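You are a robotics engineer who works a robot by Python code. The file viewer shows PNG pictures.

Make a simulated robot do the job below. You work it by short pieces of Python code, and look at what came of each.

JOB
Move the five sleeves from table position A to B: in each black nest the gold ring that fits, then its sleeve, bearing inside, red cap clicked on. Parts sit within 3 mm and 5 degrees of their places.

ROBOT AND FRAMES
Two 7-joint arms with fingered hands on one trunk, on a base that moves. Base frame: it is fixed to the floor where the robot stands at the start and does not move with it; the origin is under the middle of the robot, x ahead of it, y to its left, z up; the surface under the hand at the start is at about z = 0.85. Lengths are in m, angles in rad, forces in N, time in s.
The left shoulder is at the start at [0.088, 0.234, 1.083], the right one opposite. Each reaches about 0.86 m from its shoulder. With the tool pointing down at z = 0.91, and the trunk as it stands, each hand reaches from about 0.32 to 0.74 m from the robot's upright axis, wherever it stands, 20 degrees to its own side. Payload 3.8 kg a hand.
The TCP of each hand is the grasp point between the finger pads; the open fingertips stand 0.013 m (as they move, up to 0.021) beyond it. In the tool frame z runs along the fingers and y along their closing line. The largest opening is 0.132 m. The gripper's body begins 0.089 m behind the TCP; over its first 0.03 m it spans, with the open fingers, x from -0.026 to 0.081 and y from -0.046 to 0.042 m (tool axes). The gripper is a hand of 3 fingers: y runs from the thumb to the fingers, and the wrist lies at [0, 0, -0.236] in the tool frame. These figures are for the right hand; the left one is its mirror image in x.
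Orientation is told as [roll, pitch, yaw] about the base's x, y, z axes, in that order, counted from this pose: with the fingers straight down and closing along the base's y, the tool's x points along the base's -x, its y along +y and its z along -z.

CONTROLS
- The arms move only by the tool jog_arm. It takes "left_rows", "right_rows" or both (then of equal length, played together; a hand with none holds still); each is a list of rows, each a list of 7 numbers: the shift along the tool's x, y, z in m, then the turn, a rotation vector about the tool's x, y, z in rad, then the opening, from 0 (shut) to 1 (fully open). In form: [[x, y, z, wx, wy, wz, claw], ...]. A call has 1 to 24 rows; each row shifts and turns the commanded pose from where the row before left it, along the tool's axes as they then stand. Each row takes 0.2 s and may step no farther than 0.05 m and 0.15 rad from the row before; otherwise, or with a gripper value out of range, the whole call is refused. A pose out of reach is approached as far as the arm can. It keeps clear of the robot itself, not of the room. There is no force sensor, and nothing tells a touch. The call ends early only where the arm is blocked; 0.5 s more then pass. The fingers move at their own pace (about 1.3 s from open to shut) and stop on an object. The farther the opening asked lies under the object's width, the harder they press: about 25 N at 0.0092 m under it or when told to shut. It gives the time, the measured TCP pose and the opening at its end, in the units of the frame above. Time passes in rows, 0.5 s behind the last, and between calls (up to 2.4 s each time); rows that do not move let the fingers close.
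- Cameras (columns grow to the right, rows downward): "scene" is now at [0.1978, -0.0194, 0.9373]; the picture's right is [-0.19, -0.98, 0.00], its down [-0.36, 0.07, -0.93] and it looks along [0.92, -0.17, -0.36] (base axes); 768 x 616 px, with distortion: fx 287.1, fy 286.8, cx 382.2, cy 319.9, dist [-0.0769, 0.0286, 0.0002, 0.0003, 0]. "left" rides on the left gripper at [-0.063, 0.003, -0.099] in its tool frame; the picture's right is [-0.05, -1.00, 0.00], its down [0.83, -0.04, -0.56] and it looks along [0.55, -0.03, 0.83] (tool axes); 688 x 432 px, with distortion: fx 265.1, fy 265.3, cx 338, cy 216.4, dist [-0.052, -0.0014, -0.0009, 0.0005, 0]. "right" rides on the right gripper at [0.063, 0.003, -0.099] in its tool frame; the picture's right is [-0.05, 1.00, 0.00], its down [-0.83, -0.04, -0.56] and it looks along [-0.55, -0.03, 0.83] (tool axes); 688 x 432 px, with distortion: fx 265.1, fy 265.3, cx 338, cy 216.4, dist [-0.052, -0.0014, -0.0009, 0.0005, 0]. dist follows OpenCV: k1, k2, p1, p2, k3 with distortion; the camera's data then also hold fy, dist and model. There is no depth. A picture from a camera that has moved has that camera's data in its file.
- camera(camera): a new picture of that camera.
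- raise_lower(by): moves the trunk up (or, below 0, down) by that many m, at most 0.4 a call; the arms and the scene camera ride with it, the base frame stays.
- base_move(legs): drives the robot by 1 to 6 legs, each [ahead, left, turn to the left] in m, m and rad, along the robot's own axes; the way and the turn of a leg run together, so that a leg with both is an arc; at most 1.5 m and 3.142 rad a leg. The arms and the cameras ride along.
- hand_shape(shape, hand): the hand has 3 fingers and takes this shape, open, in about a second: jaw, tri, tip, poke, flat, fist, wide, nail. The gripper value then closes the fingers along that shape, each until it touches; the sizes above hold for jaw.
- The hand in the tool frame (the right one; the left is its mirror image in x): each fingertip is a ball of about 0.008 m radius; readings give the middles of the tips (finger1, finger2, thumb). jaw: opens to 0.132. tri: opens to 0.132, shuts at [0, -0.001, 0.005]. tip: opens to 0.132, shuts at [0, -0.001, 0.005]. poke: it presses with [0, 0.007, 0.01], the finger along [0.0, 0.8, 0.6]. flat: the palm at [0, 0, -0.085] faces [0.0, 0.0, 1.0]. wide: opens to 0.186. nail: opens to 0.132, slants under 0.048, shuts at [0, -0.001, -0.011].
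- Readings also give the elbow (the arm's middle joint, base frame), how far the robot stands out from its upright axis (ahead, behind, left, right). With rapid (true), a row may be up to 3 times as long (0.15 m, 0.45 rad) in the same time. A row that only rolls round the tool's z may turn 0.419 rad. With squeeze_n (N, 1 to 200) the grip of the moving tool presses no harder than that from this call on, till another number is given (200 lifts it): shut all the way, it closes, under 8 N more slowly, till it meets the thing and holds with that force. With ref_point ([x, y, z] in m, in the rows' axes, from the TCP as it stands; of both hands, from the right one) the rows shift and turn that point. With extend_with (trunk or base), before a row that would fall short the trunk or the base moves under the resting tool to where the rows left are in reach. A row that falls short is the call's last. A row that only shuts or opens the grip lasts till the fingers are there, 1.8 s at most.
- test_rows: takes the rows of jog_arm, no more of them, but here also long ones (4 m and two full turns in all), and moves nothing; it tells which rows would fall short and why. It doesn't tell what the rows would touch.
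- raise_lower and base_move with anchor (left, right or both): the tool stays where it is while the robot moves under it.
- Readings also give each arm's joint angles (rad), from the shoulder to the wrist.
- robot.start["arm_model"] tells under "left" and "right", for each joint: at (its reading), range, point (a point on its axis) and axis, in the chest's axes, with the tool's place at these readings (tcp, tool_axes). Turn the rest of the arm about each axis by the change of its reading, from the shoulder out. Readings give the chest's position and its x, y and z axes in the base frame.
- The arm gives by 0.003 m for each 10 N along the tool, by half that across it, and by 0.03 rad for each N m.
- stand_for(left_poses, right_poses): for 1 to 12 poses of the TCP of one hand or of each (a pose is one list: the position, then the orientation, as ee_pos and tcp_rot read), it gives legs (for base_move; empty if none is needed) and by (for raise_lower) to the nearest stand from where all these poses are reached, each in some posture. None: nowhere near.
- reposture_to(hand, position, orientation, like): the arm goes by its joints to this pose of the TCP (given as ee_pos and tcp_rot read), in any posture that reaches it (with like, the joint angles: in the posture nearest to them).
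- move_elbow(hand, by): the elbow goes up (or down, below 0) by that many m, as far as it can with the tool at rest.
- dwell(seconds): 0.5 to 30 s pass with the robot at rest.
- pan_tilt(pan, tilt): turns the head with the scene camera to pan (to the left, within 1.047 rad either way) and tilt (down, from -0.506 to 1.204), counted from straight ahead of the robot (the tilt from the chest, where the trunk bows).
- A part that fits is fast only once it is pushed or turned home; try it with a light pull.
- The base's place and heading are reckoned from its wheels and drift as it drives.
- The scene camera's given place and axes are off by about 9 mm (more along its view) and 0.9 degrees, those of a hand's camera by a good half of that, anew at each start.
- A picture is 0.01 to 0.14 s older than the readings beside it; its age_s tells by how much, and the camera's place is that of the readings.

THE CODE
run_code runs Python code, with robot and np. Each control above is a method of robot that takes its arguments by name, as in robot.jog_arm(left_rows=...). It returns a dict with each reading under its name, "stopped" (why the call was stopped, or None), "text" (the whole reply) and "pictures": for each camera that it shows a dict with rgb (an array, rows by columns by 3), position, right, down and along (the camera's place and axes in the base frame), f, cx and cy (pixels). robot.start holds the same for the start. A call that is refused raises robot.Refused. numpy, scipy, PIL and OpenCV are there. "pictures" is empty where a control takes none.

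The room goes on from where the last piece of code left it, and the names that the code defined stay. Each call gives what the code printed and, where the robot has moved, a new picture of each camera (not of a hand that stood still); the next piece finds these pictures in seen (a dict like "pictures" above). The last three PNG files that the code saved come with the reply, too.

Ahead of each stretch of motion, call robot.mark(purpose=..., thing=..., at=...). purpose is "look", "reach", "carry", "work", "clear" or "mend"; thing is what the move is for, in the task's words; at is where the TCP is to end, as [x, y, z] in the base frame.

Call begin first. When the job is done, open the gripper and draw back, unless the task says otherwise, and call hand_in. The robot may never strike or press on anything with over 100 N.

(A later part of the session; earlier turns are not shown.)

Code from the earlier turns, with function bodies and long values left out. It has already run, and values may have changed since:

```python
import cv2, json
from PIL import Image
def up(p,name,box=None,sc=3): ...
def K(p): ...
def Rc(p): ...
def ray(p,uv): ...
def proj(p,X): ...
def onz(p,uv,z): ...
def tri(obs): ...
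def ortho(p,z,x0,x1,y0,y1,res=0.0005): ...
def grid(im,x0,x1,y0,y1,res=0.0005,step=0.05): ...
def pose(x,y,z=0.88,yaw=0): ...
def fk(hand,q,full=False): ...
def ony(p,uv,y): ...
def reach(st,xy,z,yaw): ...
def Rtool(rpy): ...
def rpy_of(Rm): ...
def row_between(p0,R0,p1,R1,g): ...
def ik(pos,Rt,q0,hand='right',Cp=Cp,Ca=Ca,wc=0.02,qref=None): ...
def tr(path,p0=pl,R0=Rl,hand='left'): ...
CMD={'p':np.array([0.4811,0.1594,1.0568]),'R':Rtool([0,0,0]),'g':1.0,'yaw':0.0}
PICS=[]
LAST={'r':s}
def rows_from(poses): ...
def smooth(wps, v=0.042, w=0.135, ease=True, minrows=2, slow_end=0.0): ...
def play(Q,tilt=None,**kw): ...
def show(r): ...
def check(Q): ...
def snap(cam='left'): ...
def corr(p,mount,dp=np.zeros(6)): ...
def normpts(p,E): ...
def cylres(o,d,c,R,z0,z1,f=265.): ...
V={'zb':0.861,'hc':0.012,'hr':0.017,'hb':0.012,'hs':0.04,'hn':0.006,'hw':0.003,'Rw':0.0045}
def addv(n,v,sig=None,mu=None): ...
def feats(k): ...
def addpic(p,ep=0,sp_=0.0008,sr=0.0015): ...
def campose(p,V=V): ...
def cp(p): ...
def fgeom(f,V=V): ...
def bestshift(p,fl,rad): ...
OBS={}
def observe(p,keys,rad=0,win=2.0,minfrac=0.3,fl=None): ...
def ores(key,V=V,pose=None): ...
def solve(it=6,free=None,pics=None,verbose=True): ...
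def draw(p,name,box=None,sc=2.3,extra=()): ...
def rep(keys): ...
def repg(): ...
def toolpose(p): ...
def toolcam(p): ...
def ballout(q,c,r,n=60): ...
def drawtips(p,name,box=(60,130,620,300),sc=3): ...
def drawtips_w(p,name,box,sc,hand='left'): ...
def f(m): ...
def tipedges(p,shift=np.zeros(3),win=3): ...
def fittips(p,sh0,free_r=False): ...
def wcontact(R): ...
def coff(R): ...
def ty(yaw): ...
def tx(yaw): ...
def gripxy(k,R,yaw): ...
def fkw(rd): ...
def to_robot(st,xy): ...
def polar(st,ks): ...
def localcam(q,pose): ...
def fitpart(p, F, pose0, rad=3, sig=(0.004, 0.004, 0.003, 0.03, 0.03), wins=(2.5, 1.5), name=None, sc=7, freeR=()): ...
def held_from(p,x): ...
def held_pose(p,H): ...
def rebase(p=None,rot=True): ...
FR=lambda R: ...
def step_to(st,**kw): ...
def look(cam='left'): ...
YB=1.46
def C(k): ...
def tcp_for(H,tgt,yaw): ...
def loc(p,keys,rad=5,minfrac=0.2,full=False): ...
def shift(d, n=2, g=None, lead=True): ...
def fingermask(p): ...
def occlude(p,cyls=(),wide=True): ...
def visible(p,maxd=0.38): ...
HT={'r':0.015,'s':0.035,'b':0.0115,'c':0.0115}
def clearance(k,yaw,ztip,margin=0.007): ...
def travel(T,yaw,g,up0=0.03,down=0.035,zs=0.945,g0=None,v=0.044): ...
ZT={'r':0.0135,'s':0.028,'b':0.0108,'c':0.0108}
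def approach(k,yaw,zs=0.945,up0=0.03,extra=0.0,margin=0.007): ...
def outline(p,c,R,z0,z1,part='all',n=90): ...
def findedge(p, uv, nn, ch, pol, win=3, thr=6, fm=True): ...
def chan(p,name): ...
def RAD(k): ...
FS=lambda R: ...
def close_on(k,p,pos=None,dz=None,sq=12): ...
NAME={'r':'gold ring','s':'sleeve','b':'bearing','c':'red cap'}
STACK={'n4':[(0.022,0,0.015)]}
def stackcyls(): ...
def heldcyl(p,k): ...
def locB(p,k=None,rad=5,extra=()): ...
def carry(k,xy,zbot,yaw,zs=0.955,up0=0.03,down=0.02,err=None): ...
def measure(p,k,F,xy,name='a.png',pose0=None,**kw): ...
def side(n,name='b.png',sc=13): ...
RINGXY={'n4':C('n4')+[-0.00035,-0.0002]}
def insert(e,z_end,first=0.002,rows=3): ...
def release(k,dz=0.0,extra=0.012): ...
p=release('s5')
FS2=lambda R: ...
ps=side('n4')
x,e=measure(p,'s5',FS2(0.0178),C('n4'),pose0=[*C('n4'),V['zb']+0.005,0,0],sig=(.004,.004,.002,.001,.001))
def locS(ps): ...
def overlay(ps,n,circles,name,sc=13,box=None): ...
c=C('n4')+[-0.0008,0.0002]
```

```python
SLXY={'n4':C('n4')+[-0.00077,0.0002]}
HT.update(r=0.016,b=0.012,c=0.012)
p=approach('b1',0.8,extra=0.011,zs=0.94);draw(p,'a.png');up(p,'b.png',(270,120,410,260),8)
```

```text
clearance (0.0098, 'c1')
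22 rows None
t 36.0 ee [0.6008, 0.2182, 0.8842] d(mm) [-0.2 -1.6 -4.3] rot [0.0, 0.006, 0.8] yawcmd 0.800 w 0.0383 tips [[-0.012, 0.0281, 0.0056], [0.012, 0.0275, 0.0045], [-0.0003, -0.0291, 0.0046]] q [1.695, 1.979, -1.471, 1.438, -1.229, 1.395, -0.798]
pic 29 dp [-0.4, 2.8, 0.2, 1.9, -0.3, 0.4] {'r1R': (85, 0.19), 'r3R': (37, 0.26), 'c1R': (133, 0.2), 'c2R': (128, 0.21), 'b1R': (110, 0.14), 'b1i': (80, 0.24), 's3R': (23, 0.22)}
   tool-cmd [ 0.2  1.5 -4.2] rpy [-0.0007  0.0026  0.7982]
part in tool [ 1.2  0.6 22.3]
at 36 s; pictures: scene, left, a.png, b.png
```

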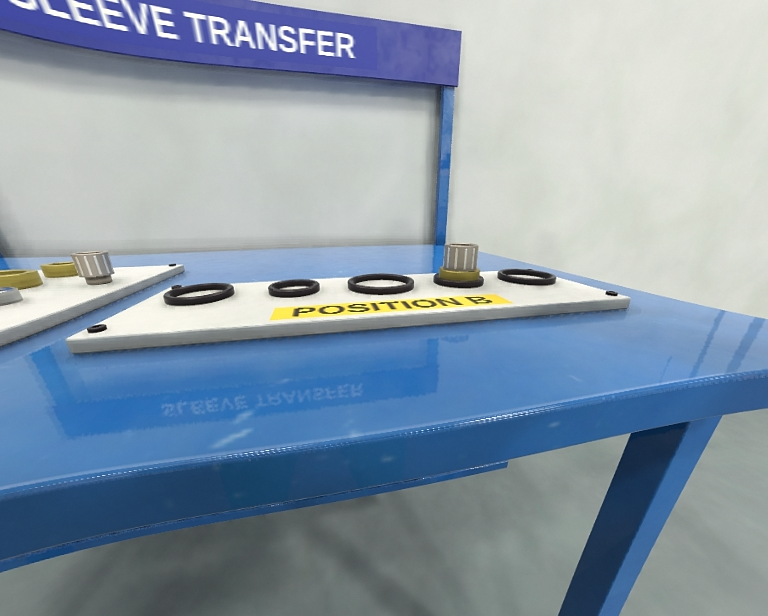

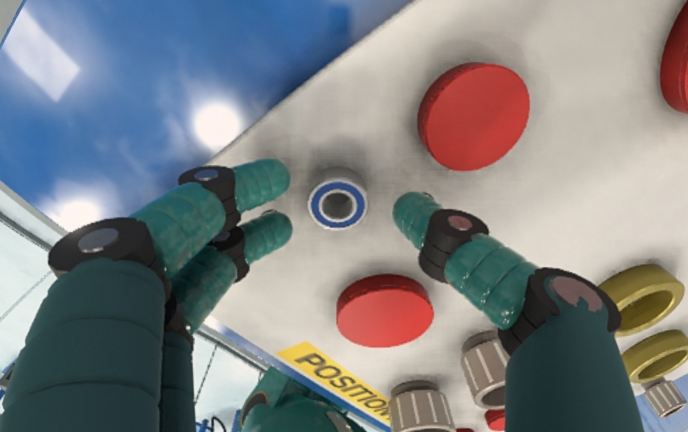

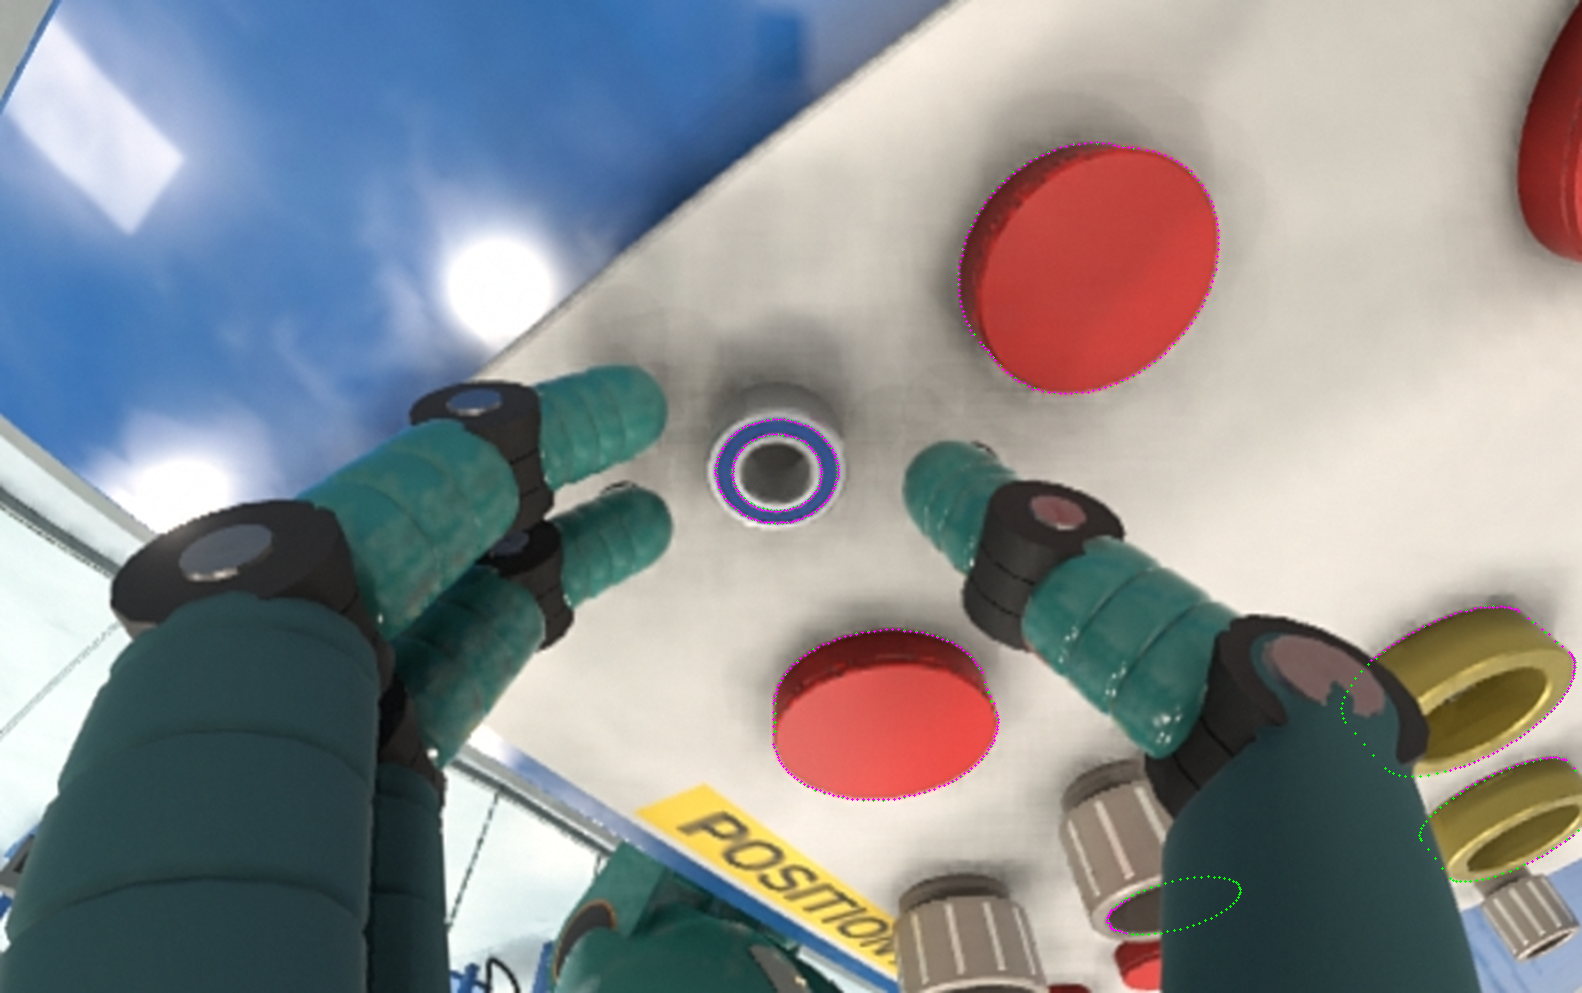

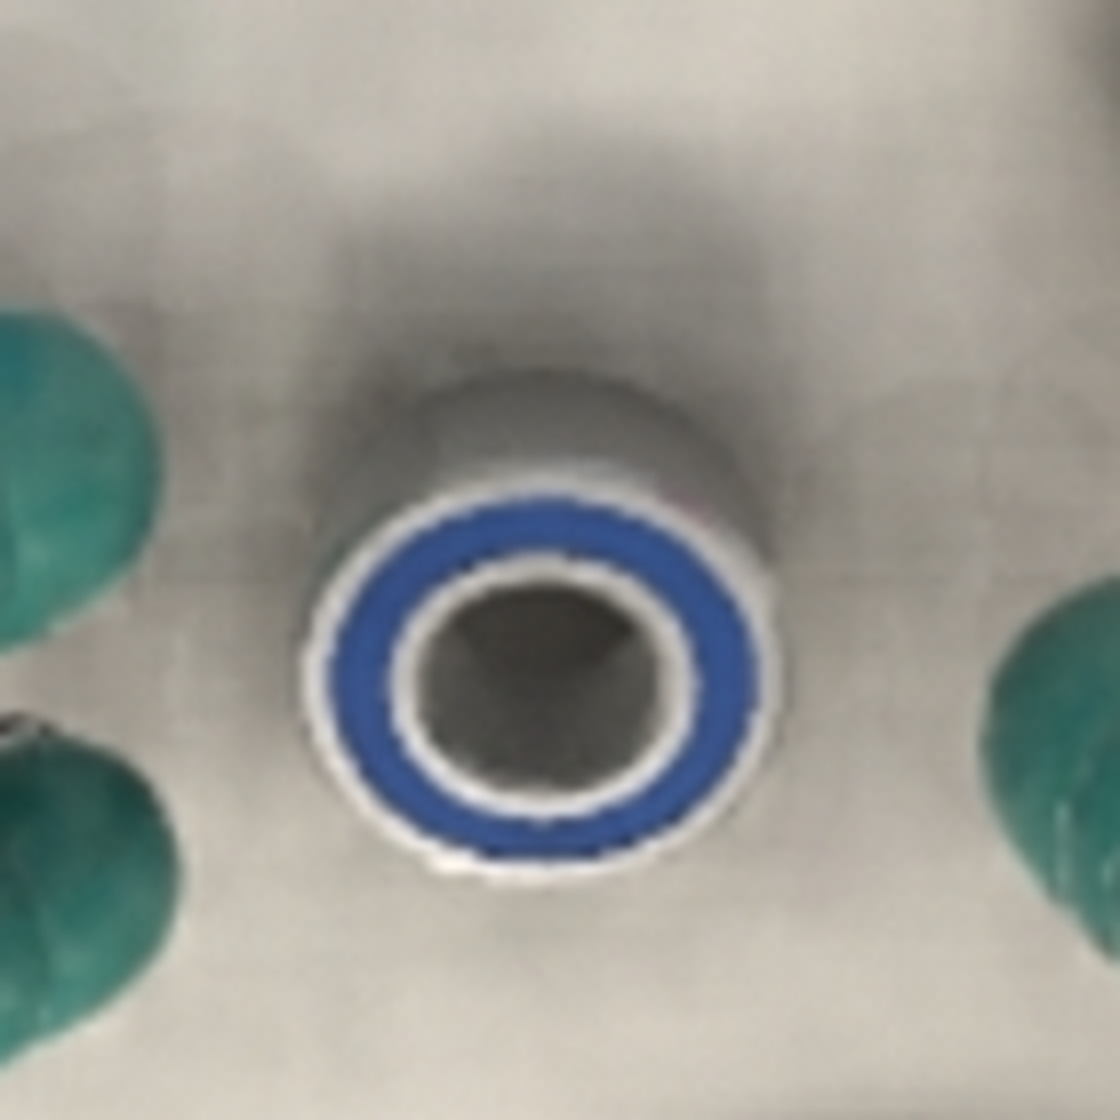

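```python
solve(3,verbose=False);repg();rep(['b1','c1','c2','n4'])
def FB(k): 
    Ro,Ri=BR[k];return [(Ro,0.0118,0.0118,'nR',1,'all'),(Ri,0.0118,0.0118,'nR',-1,'all')]
BR={'b1':(0.0109,0.0077)}
def bearing_ref(p,k):
    x,info=fitpart(p,FB(k),[*C(k),V['zb'],0,0],sig=(.004,.004,.00005,.0005,.0005),freeR=(0,1),rad=2);BR[k]=tuple(x[5:7]);print('bearing',(x*1e3).round(2),info);return x
x=bearing_ref(p,'b1');t,Rt=toolpose(p);print('tool z above board',t[2]-V['zb'],LAST['r']['left_ee_pos'][2]-V['zb'])
ZT['b']=0.0108
p=close_on('b1',p,pos=np.r_[x[:2],V['zb']],sq=8)
occlude(p);loc(p,[k for k in visible(p) if k!='b1']);p['_occ']=None
x,info=fitpart(p,FB('b1'),[*x[:2],V['zb'],0,0],name='a.png',sc=9,sig=(.004,.004,.002,.05,.05));print(x*1e3,info);HELD=held_from(p,x);print(HELD,toolpose(p)[0][2]-V['zb'])
```

```text
zb=862.3(0.6) hc=11.4(0.1) hr=15.1(0.1) hb=11.4(0.1) hs=34.9(0.1) hn=6.1(0.1) hw=2.3(0.0) Rw=4.7(0.0)
left [np.float64(-1.9), np.float64(-2.6), np.float64(17.5), np.float64(5.8), np.float64(10.4), np.float64(-3.2)] [np.float64(0.4), np.float64(0.5), np.float64(0.5), np.float64(0.6), np.float64(0.8), np.float64(0.9)]
right [np.float64(3.0), np.float64(0.9), np.float64(8.8), np.float64(-4.8), np.float64(8.9), np.float64(0.8)] [np.float64(0.9), np.float64(0.9), np.float64(1.0), np.float64(1.5), np.float64(1.5), np.float64(1.5)]
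scene [np.float64(4.7), np.float64(3.8), np.float64(-5.8), np.float64(12.0), np.float64(-9.4), np.float64(-1.9)] [np.float64(0.7), np.float64(0.7), np.float64(0.7), np.float64(0.7), np.float64(1.2), np.float64(0.7)]
b1 x=599.9(0.7) y=219.1(0.7) R=10.9(0.0) Ri=8.0(0.0)
c1 x=658.9(0.7) y=212.9(0.6) R=18.3(0.0)
c2 x=568.9(0.6) y=141.2(0.6) R=28.1(0.1)
n4 x=563.6(0.5) y=-563.4(0.5) R=27.1(0.1)
bearing [599.93 219.21 862.34   0.01   0.    10.95   7.93] [(100, 0.12), (100, 0.1)]
tool z above board 0.021961871972105085 0.02185620708982261
correction [-0.3 -1.2 -6.5]
t 38.0 ee [0.6019, 0.2182, 0.8798] d(mm) [ 1.2 -0.3 -2.3] rot [-0.003, 0.005, 0.799] yawcmd 0.800 w 0.0183 tips [[-0.0125, 0.0162, 0.0053], [0.0133, 0.0178, 0.0047], [-0.0004, -0.0183, 0.0042]] q [1.686, 1.981, -1.477, 1.447, -1.227, 1.377, -0.794]
expected width 0.0166
pic 30 dp [0.2, 0.7, 0.5, -0.9, -0.5, -1.1] {'r1R': (86, 0.21), 'r3R': (62, 0.24), 'c1R': (134, 0.23), 'c2R': (112, 0.15)}
   tool-cmd [ 0.2  0.1 -2.5] rpy [-0.0012  0.0031  0.7985]
[600.1096 219.0596 862.3822  -0.6678  -0.557 ] [(61, 0.1), (100, 0.1)]
(array([0.0002, 0.0009, 0.0172]), array([ 0.003 , -0.0003, -1.    ])) 0.017220518664702533
at 38 s; pictures: scene, left, a.png
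```

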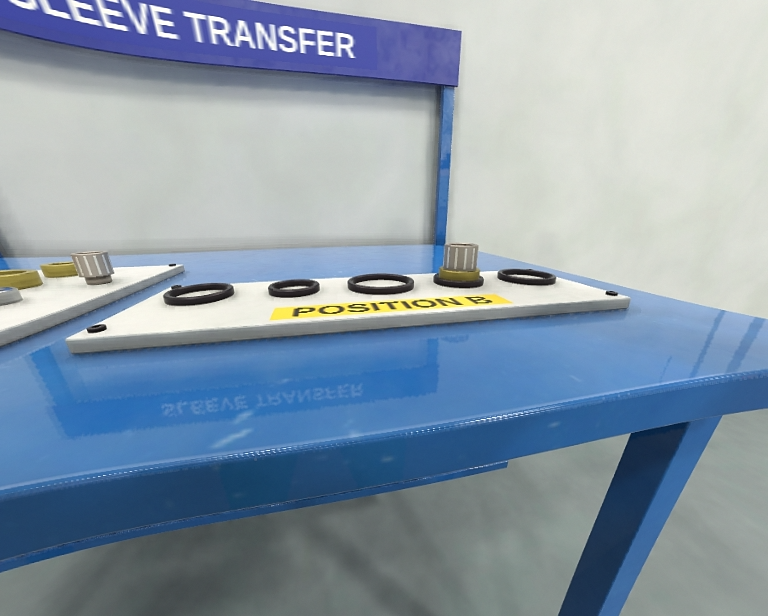

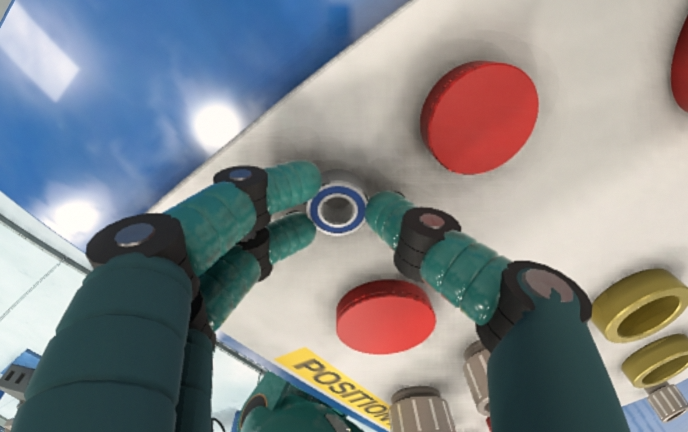

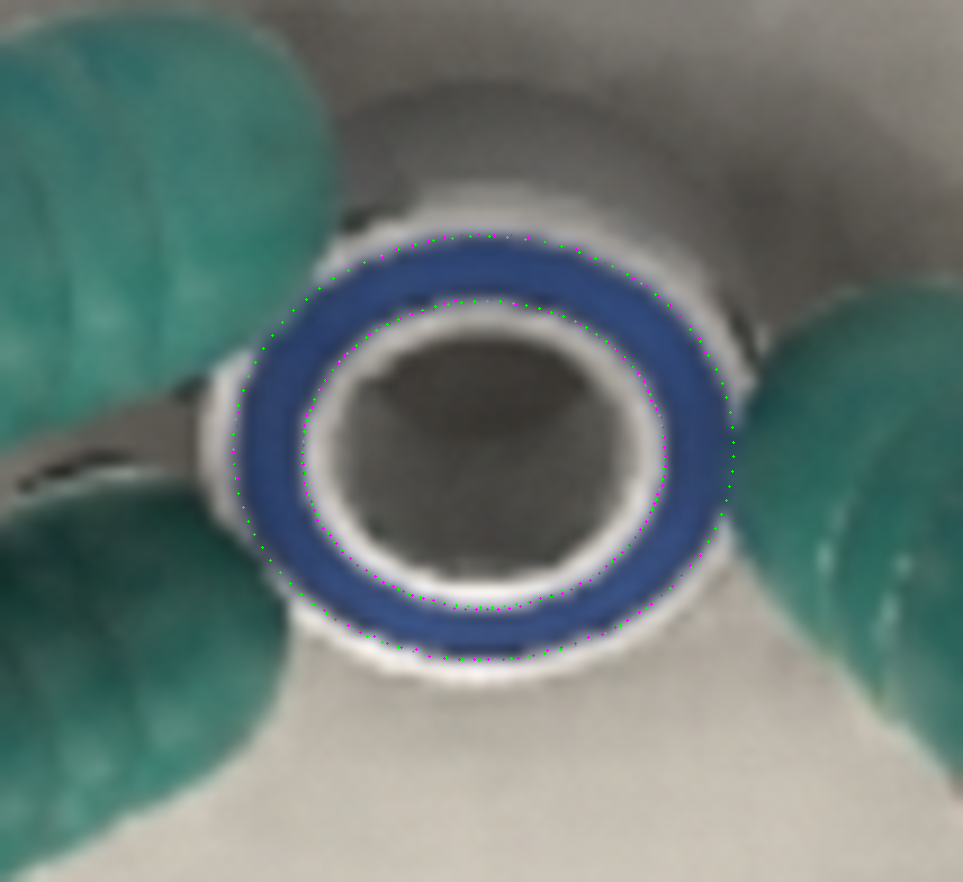

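```python
robot.mark(purpose='carry',thing='bearing',at=[0.563,-0.563,0.92])
r=play(shift([0,0,0.02],3))
p=look();occlude(p);loc(p,[k for k in visible(p) if k!='b1']);p['_occ']=None
x,e=measure(p,'b1',FB('b1'),C('b1'),sc=9,sig=(.004,.004,.003,.08,.08))
```

```text
t 39.1 ee [0.5996, 0.2206, 0.9014] d(mm) [-1.1  2.1 -0.7] rot [-0.003, 0.005, 0.799] yawcmd 0.800 w 0.0137 tips [[-0.0125, 0.0104, 0.0032], [0.0125, 0.0108, 0.0029], [0.0003, -0.0103, 0.0018]] q [1.705, 1.993, -1.436, 1.438, -1.234, 1.44, -0.796]
pic 31 dp [-0.7, 0.7, 0.1, 1.6, 0.2, -1.6] {'r1R': (111, 0.14), 'r3R': (88, 0.15), 'c1R': (134, 0.16), 'c2R': (76, 0.15), 's1R': (80, 0.35)}
   tool-cmd [-1.1  1.  -1.4] rpy [-0.0016  0.0036  0.7979]
[(1, 0.1), (4, 0.05)] part-target [-2.42  1.99 21.18] tilt [-20.  -3.] in tool [ 0.4  2.7 17.1] [-9. 14.]
at 39 s; pictures: scene, left, a.png
```

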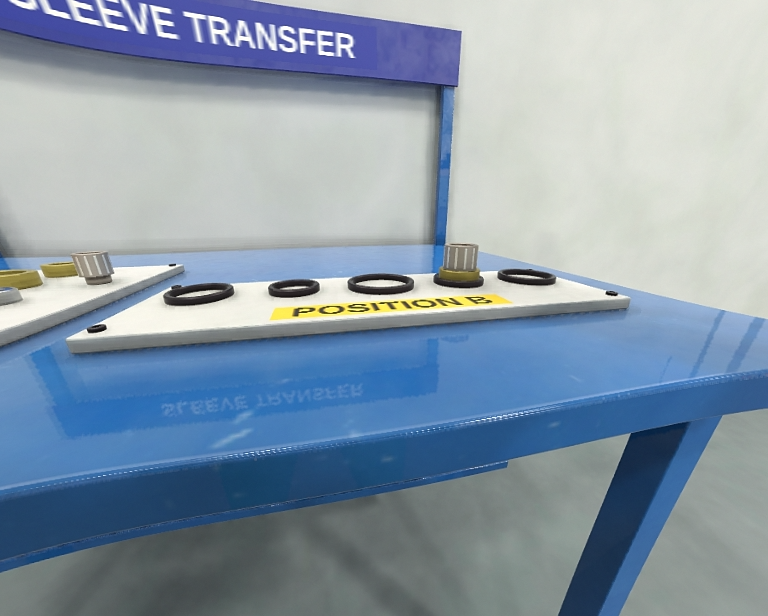

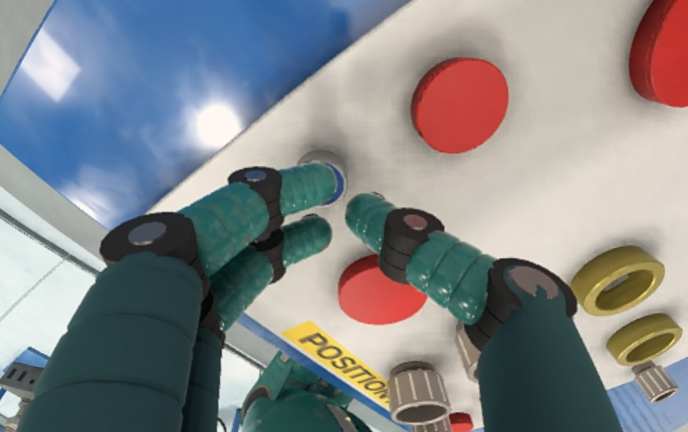

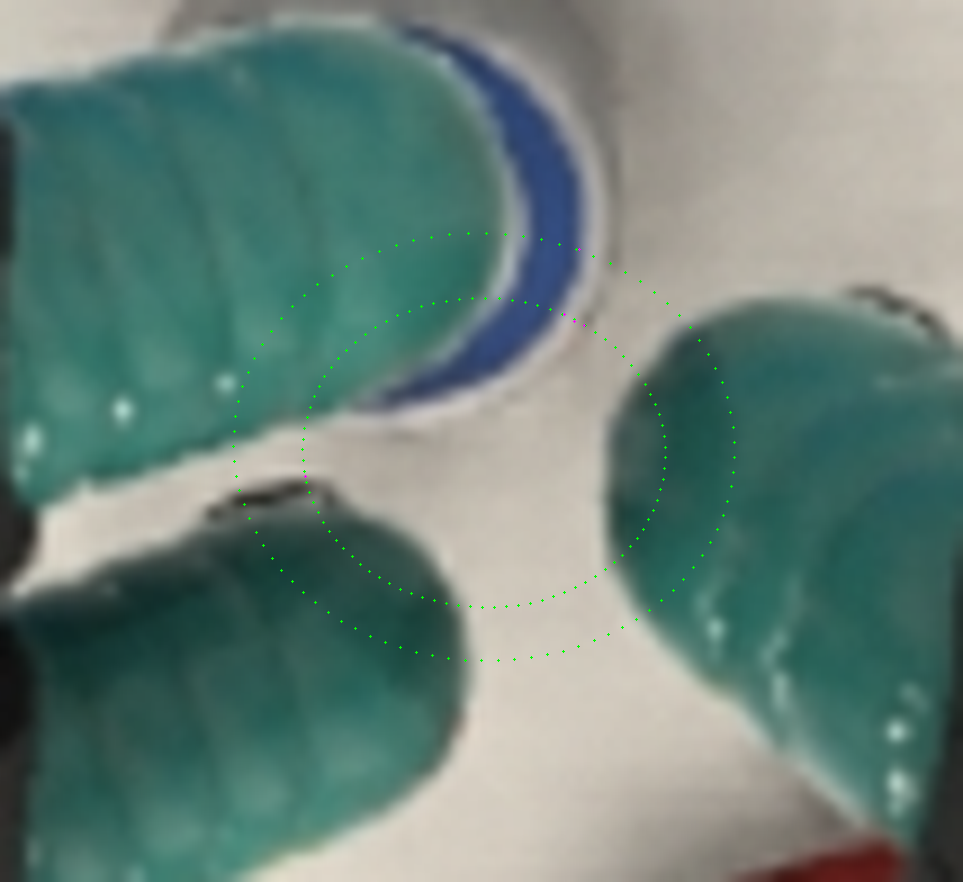

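```python
def toolgrid(ps,pl,name,xs=0.012,sc=14):
    locS(ps);t,Rt=toolpose(pl);q=cp(ps);u=proj(q,t+Rt@[0,0.012,0.005])[0].round().astype(int);box=(u[0]-50,u[1]-30,u[0]+40,u[1]+28)
    im=np.array(Image.fromarray(ps['rgb']).crop(box).resize(((box[2]-box[0])*sc,(box[3]-box[1])*sc),Image.BICUBIC));T=lambda a:tuple(int(round(v)) for v in (a+0.5-box[:2])*sc-0.5)
    for c in pl['rd']['left_fingertips']:
        for a in ballout(q,t+Rt@c,0.008,36): cv2.circle(im,T(a),2,(255,0,255),-1)
        for z,col in((0.013,(255,255,0)),(0.015,(255,0,0)),(0.017,(0,255,255))):
            for dy in(-0.004,0,0.004): cv2.circle(im,T(proj(q,t+Rt@[c[0],c[1]+dy,z])[0]),3,col,-1)
    Image.fromarray(im).save(name)
toolgrid(PICS[28],PICS[27],'a.png');toolgrid(PICS[24],PICS[23],'b.png');toolgrid(PICS[18],PICS[17],'c.png')
print([(i,PICS[i]['cam']) for i in (17,18,23,24,27,28)])
```

```text
[(17, 'left'), (18, 'scene'), (23, 'left'), (24, 'scene'), (27, 'left'), (28, 'scene')]
at 39 s; pictures: a.png, b.png, c.png
```

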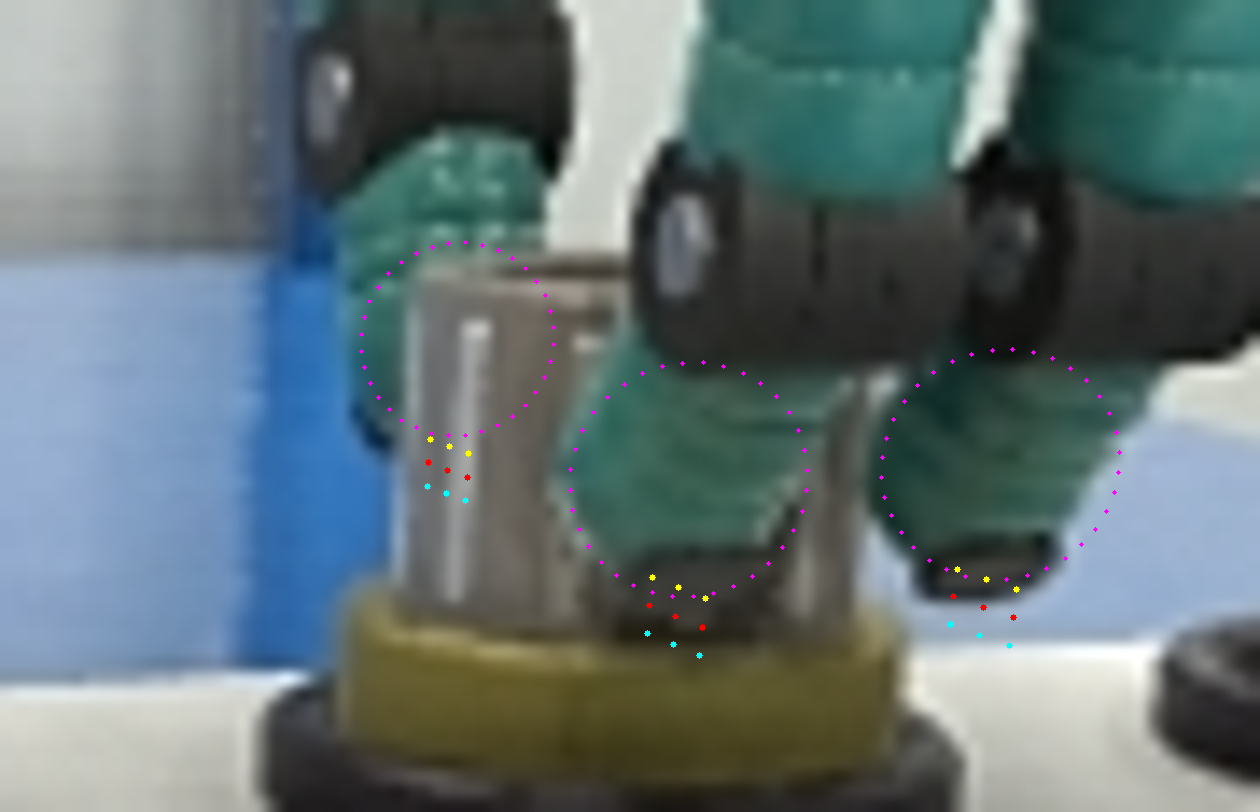

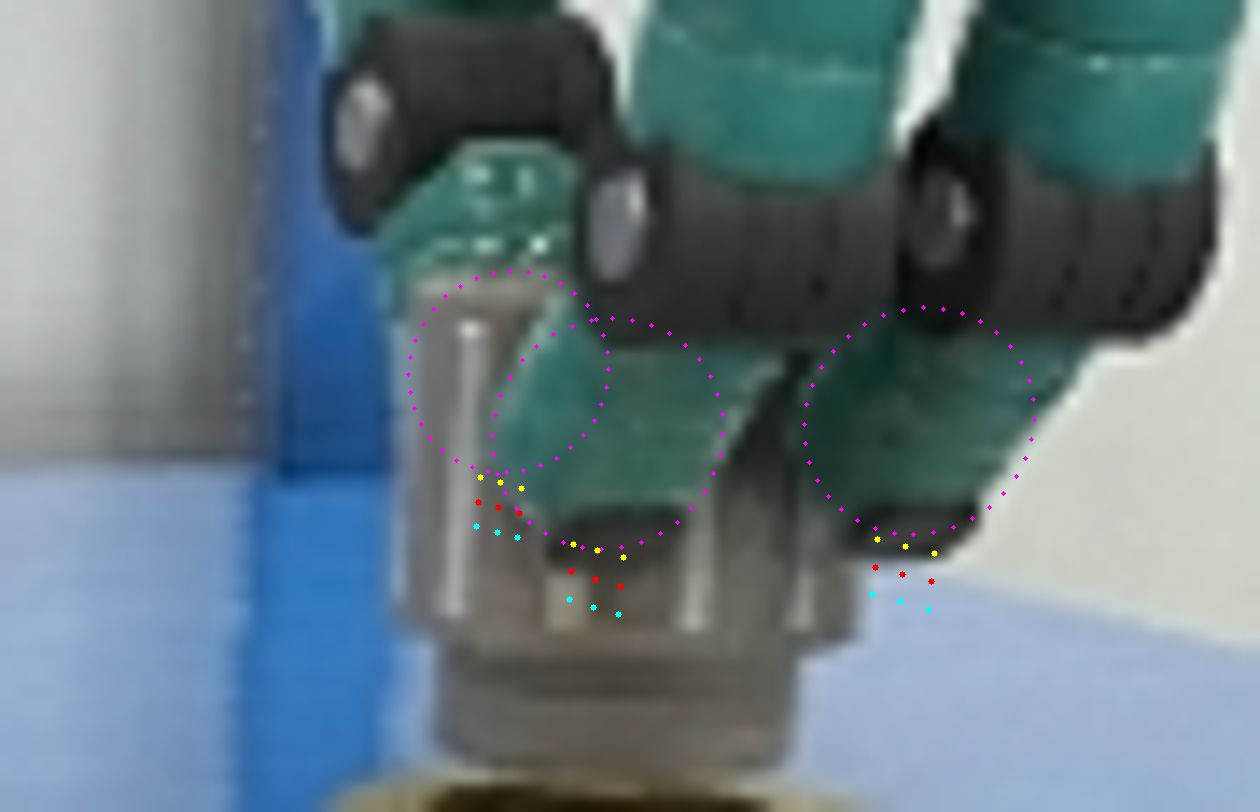

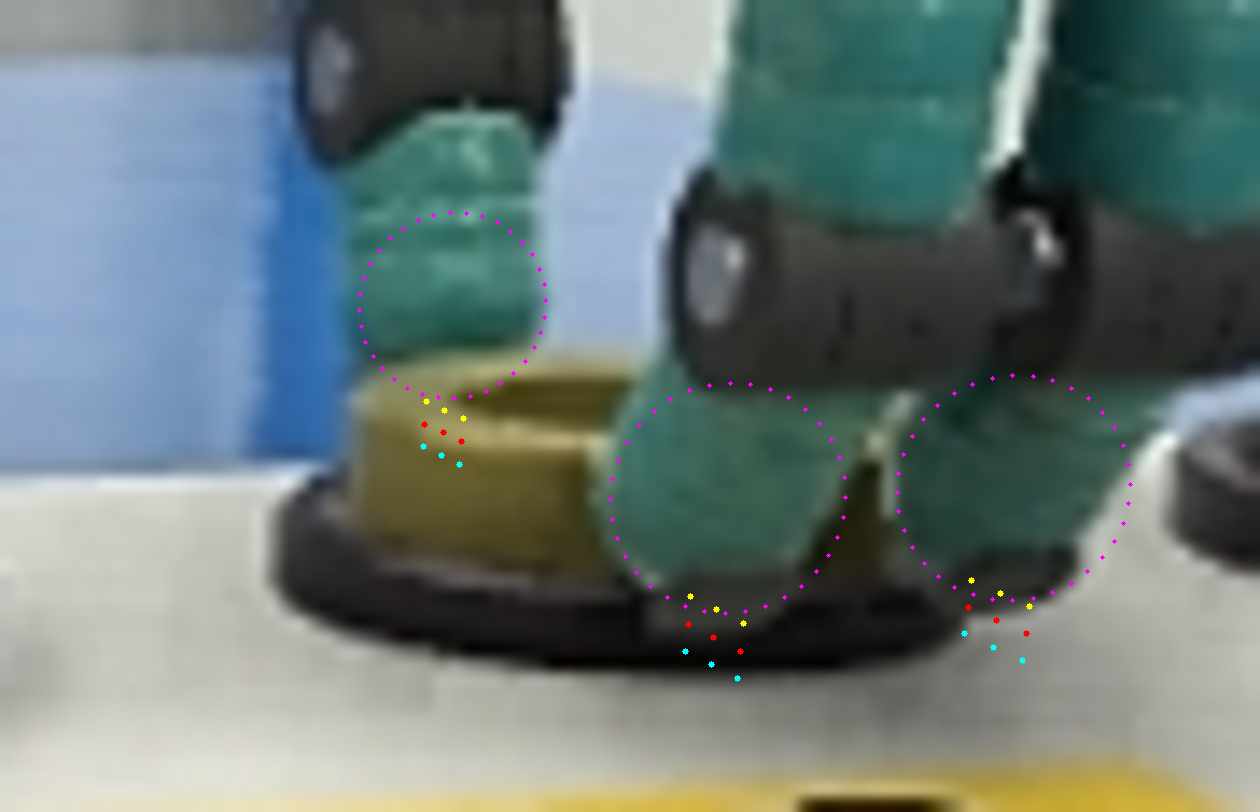

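```python
p=look();occlude(p);loc(p,[k for k in visible(p) if k!='b1']);p['_occ']=None
g0=onz(cp(p),[(322,181)],V['zb']+0.0118)[0]
x,info=fitpart(p,FB('b1')[:1],[g0[0],g0[1],V['zb'],0,0],rad=4,sig=(.01,.01,.0001,.001,.001),name='a.png');print(x*1e3,info,(x[:2]-C('b1'))*1e3)
for k in list(OBS):
    if k[1][0]=='b1': del OBS[k]
V['b1.x'],V['b1.y']=x[:2]
```

```text
pic 32 dp [-0.6, 0.6, -0.1, 1.4, 0.1, -1.7] {'r1R': (117, 0.14), 'r3R': (87, 0.17), 'c1R': (134, 0.19), 'c2R': (76, 0.15), 's1R': (81, 0.35)}
   tool-cmd [-0.8  0.9 -1.6] rpy [-0.0015  0.0039  0.7981]
[593.3225 225.7909 862.3416   0.0115  -0.0175] [(30, 0.11)] [-6.5489  6.674 ]
at 39 s; pictures: a.png
```

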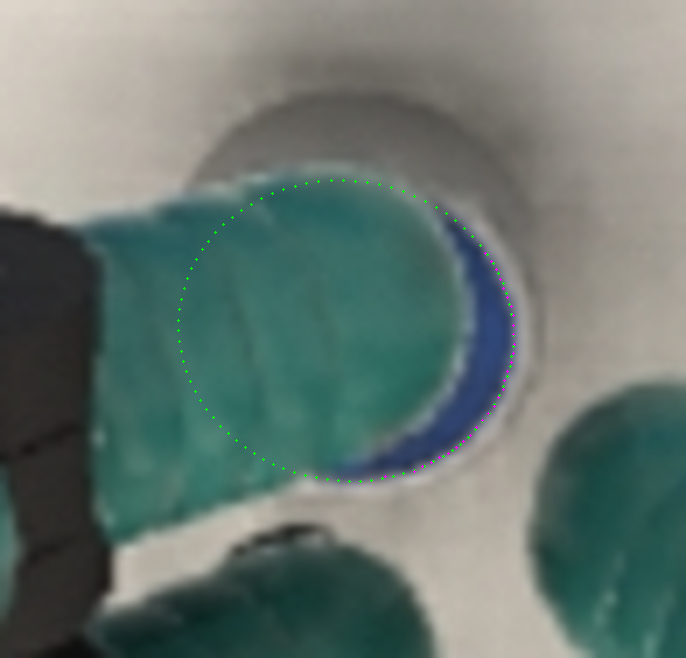

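```python
robot.mark(purpose='mend',thing='bearing',at=[0.594,0.225,0.877])
t,Rt=toolpose(p);want=np.array([*gripxy('b1',RAD('b1'),0.8),V['zb']+0.0155]);d=want-t;P=CMD['p'].copy();g=0.039/0.132
Q=[[*(P+d*[a,a,b]),0.8,g] for a,b in((0.5,0),(1,0.03),(1,0.15),(1,0.5),(1,0.85),(1,1))]
r=play(np.array(Q))
p=look();occlude(p);loc(p,[k for k in visible(p) if k!='b1']);p['_occ']=None
x=bearing_ref(p,'b1');t,Rt=toolpose(p);print('tool z above board',t[2]-V['zb'],r['left_ee_pos'][2]-V['zb'],Rt.T@(x[:3]-t))
```

```text
t 40.9 ee [0.5965, 0.2248, 0.8779] d(mm) [ 1.4  0.9 -1.5] rot [-0.001, 0.005, 0.799] yawcmd 0.800 w 0.0379 tips [[-0.0118, 0.0274, 0.0057], [0.0117, 0.0268, 0.0041], [0.0004, -0.0289, 0.0039]] q [1.66, 1.995, -1.471, 1.449, -1.216, 1.363, -0.813]
pic 33 dp [-0.2, -0.8, -0.1, -0.2, -0.3, -0.8] {'r1R': (62, 0.22), 'r3R': (31, 0.28), 'c1R': (134, 0.23), 'c2R': (127, 0.17)}
   tool-cmd [-0.5  0.8 -2.3] rpy [-0.0012  0.0031  0.7993]
bearing [593.16 225.74 862.34   0.01  -0.    10.96   7.94] [(100, 0.1), (100, 0.11)]
tool z above board 0.014823943969713649 0.015556207089822638 [0.0002 0.0018 0.0148]
at 41 s; pictures: scene, left
```

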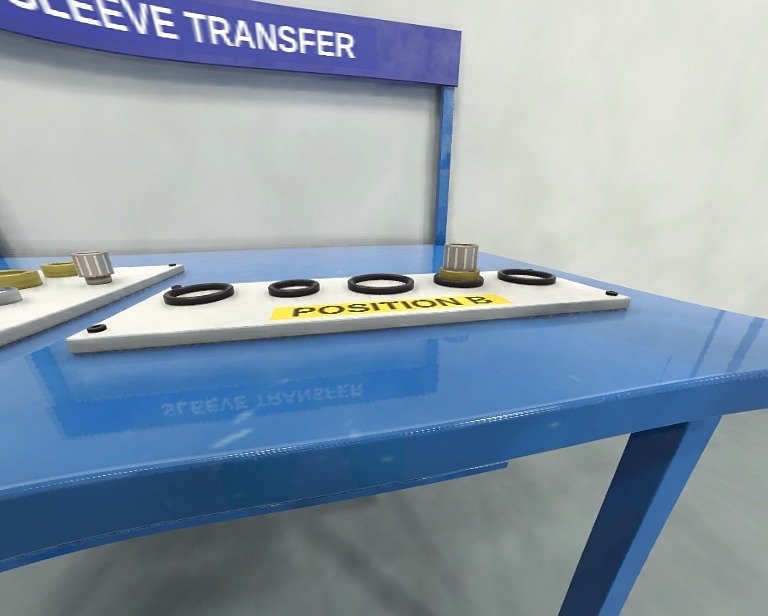

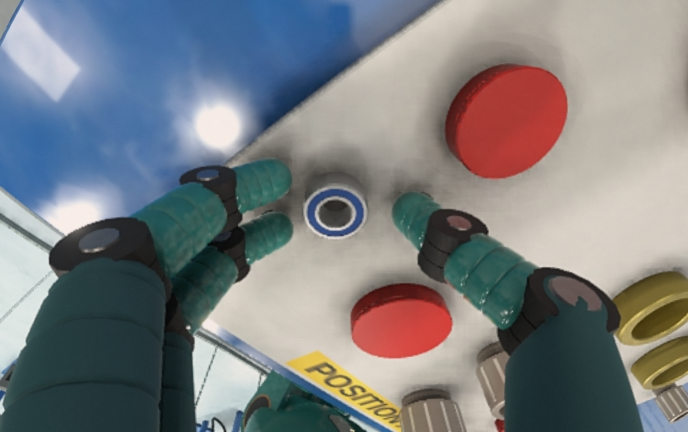

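```python
p=close_on('b1',p,pos=np.r_[x[:2],V['zb']],sq=8,dz=-0.0012)
occlude(p);loc(p,[k for k in visible(p) if k!='b1']);p['_occ']=None
x,info=fitpart(p,FB('b1'),[*x[:2],V['zb'],0,0],name='b.png',sc=9,sig=(.004,.004,.002,.05,.05));print(x*1e3,info);HELD=held_from(p,x);print(HELD,toolpose(p)[0][2]-V['zb'])
if HELD[0][2]<0.0152:
    robot.mark(purpose='carry',thing='bearing',at=[0.563,-0.563,0.92])
    r=play(shift([0,0,0.012],3))
    p=look();occlude(p);loc(p,[k for k in visible(p) if k!='b1']);p['_occ']=None
    x,e=measure(p,'b1',FB('b1'),C('b1'),sc=9,sig=(.004,.004,.003,.08,.08))
```

```text
correction [-0.4  0.  -1.2]
t 42.2 ee [0.5965, 0.2247, 0.8778] d(mm) [ 1.8  0.8 -0.4] rot [-0.003, 0.005, 0.799] yawcmd 0.800 w 0.0184 tips [[-0.0115, 0.0164, 0.0057], [0.0123, 0.0206, 0.0049], [-0.0003, -0.0189, 0.0043]] q [1.66, 1.997, -1.471, 1.45, -1.216, 1.361, -0.813]
expected width 0.0166
pic 34 dp [0.0, -0.8, -0.2, -0.2, -0.1, -1.5] {'r1R': (99, 0.16), 'r3R': (51, 0.21), 'c1R': (134, 0.23), 'c2R': (101, 0.13)}
   tool-cmd [-0.   0.6 -1.2] rpy [-0.0019  0.002   0.7986]
[593.4573 225.4264 862.397    2.2069  -1.304 ] [(82, 0.11), (100, 0.09)]
(array([0.0002, 0.0015, 0.0146]), array([ 0.0045, -0.0025, -1.    ])) 0.014698868378514307
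t 43.2 ee [0.5948, 0.2262, 0.8895] d(mm) [ 0.1  2.3 -0.7] rot [-0.001, 0.005, 0.799] yawcmd 0.800 w 0.0194 tips [[-0.0117, 0.0166, 0.0053], [0.0121, 0.0196, 0.0049], [-0.0011, -0.0165, 0.0039]] q [1.67, 2.002, -1.445, 1.443, -1.22, 1.4, -0.815]
pic 35 dp [-0.7, -0.1, 0.2, 0.4, -1.8, -2.4] {'r1R': (104, 0.14), 'r3R': (65, 0.27), 'c1R': (134, 0.19), 'c2R': (88, 0.24), 's1R': (40, 0.31)}
   tool-cmd [-0.1  1.3 -0.8] rpy [-0.0019  0.0011  0.7979]
[(68, 0.13), (100, 0.1)] part-target [-0.37  0.6  12.87] tilt [-6. -9.] in tool [ 0.3  2.  14.2] [4. 9.]
at 43 s; pictures: scene, left, b.png, a.png
```

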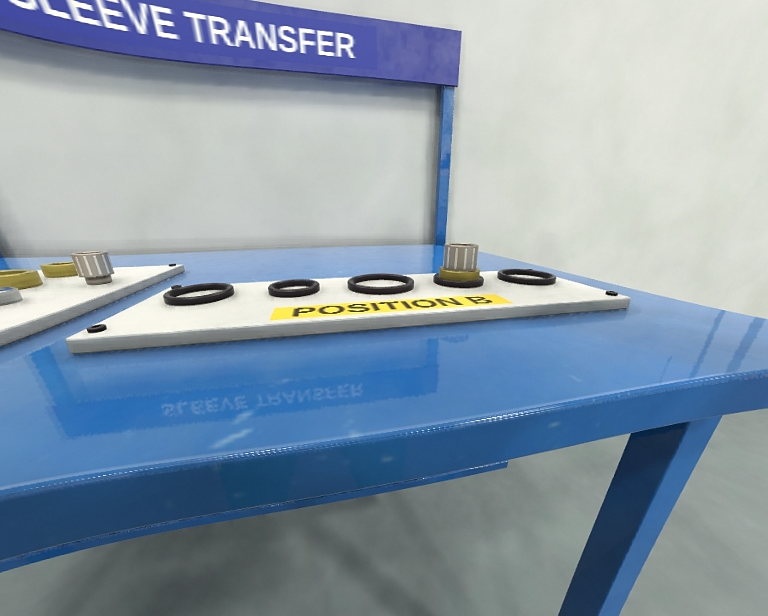

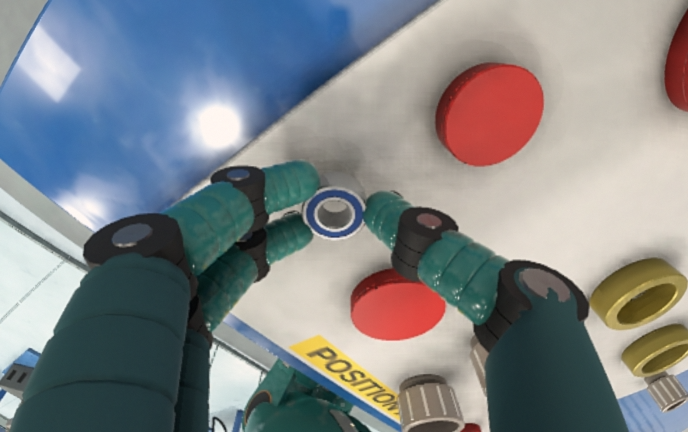

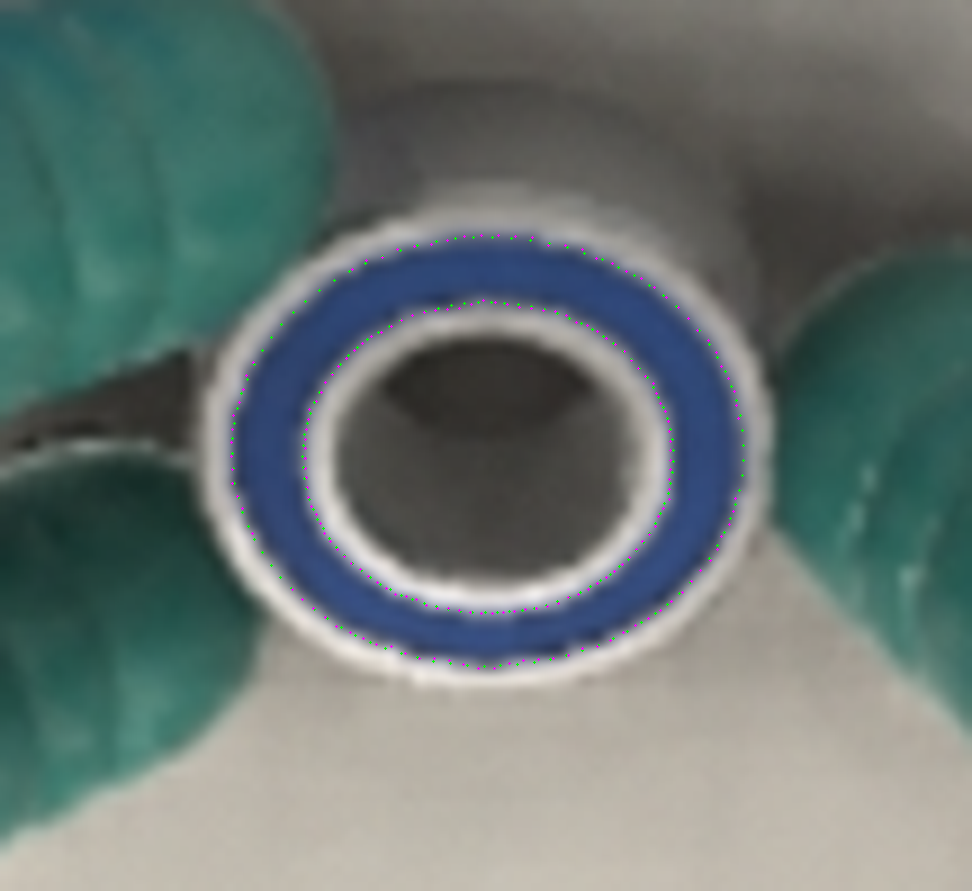

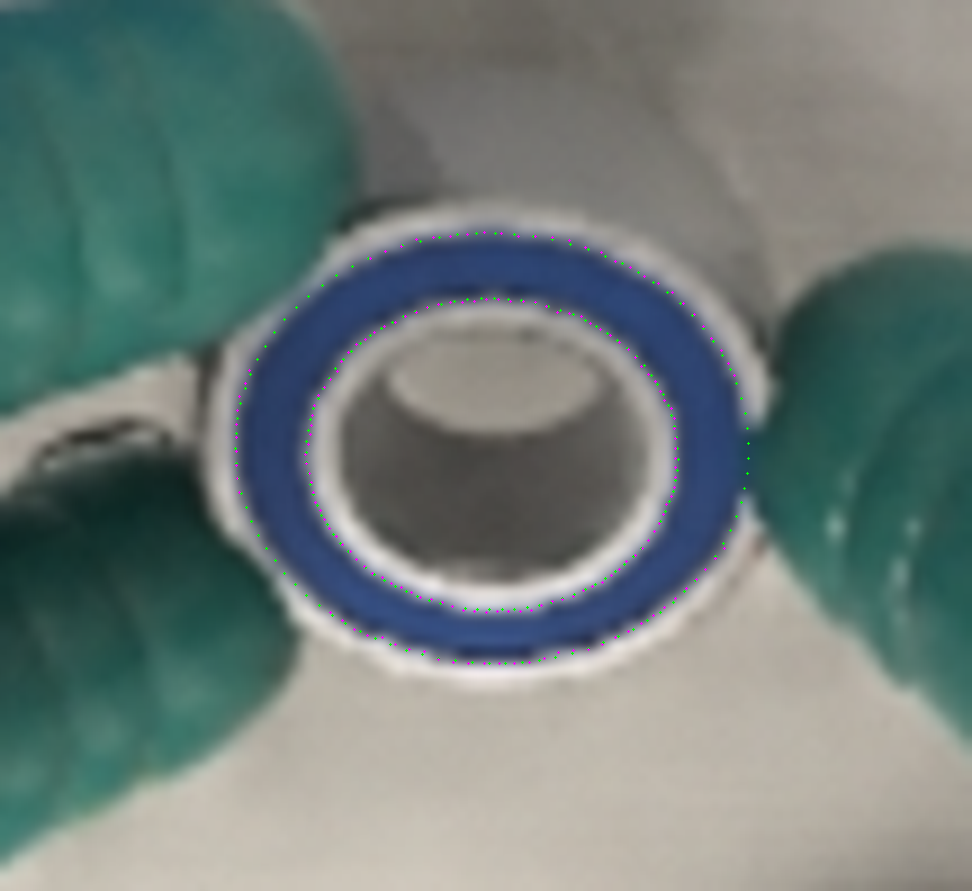

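```python
HELD=held_from(p,x);ERRB=np.array([0.001,0.0005,0.0])
SLXY['n4']=C('n4')+[-0.00077,0.0002]
p=carry('b1',SLXY['n4'],0.0465,YB,zs=0.94,up0=0.015,down=0.012)
x,e=measure(p,'b1',FB('b1'),SLXY['n4'],sc=9,sig=(.004,.004,.003,.08,.08));ps=side('n4')
occlude(p,[heldcyl(p,'b1')],wide=False)
xs,info=fitpart(p,FS2(0.0178),[*SLXY['n4'],V['zb']+0.0062,0,0],rad=0,sig=(.002,.002,.0002,.003,.003),name='c.png');p['_occ']=None;print('sleeve top',(xs[:2]+0.035*np.array([xs[4],-xs[3]])-SLXY['n4'])*1e3,info)
```

```text
23 rows None
t 48.3 ee [0.5618, -0.5629, 0.9182] d(mm) [-2.1  0.8 -4.8] rot [-0.001, 0.005, 1.462] yawcmd 1.460 w 0.0187 tips [[-0.0117, 0.0166, 0.0053], [0.0113, 0.0179, 0.0046], [-0.0002, -0.0158, 0.0037]] q [2.257, 0.237, -1.339, 1.098, -1.393, 1.6, 1.384]
pic 36 dp [-0.1, 0.8, 0.6, -0.1, 0.1, -0.1] {'n3R': (41, 0.07), 'n4R': (64, 0.17), 'n5R': (98, 0.14), 'wBfrw': (22, 0.13)}
   tool-cmd [-2.1  0.9 -4.4] rpy [-0.0018  0.0048  1.4621]
[(64, 0.13), (100, 0.11)] part-target [-2.72  0.41 42.22] tilt [ -7. -18.] in tool [ 0.2  1.7 14.1] [ 0. 16.]
sleeve top [0.4474 0.0995] [(24, 0.24), (1, 1.4), (32, 0.29)]
at 48 s; pictures: scene, left, a.png, b.png, c.png
```

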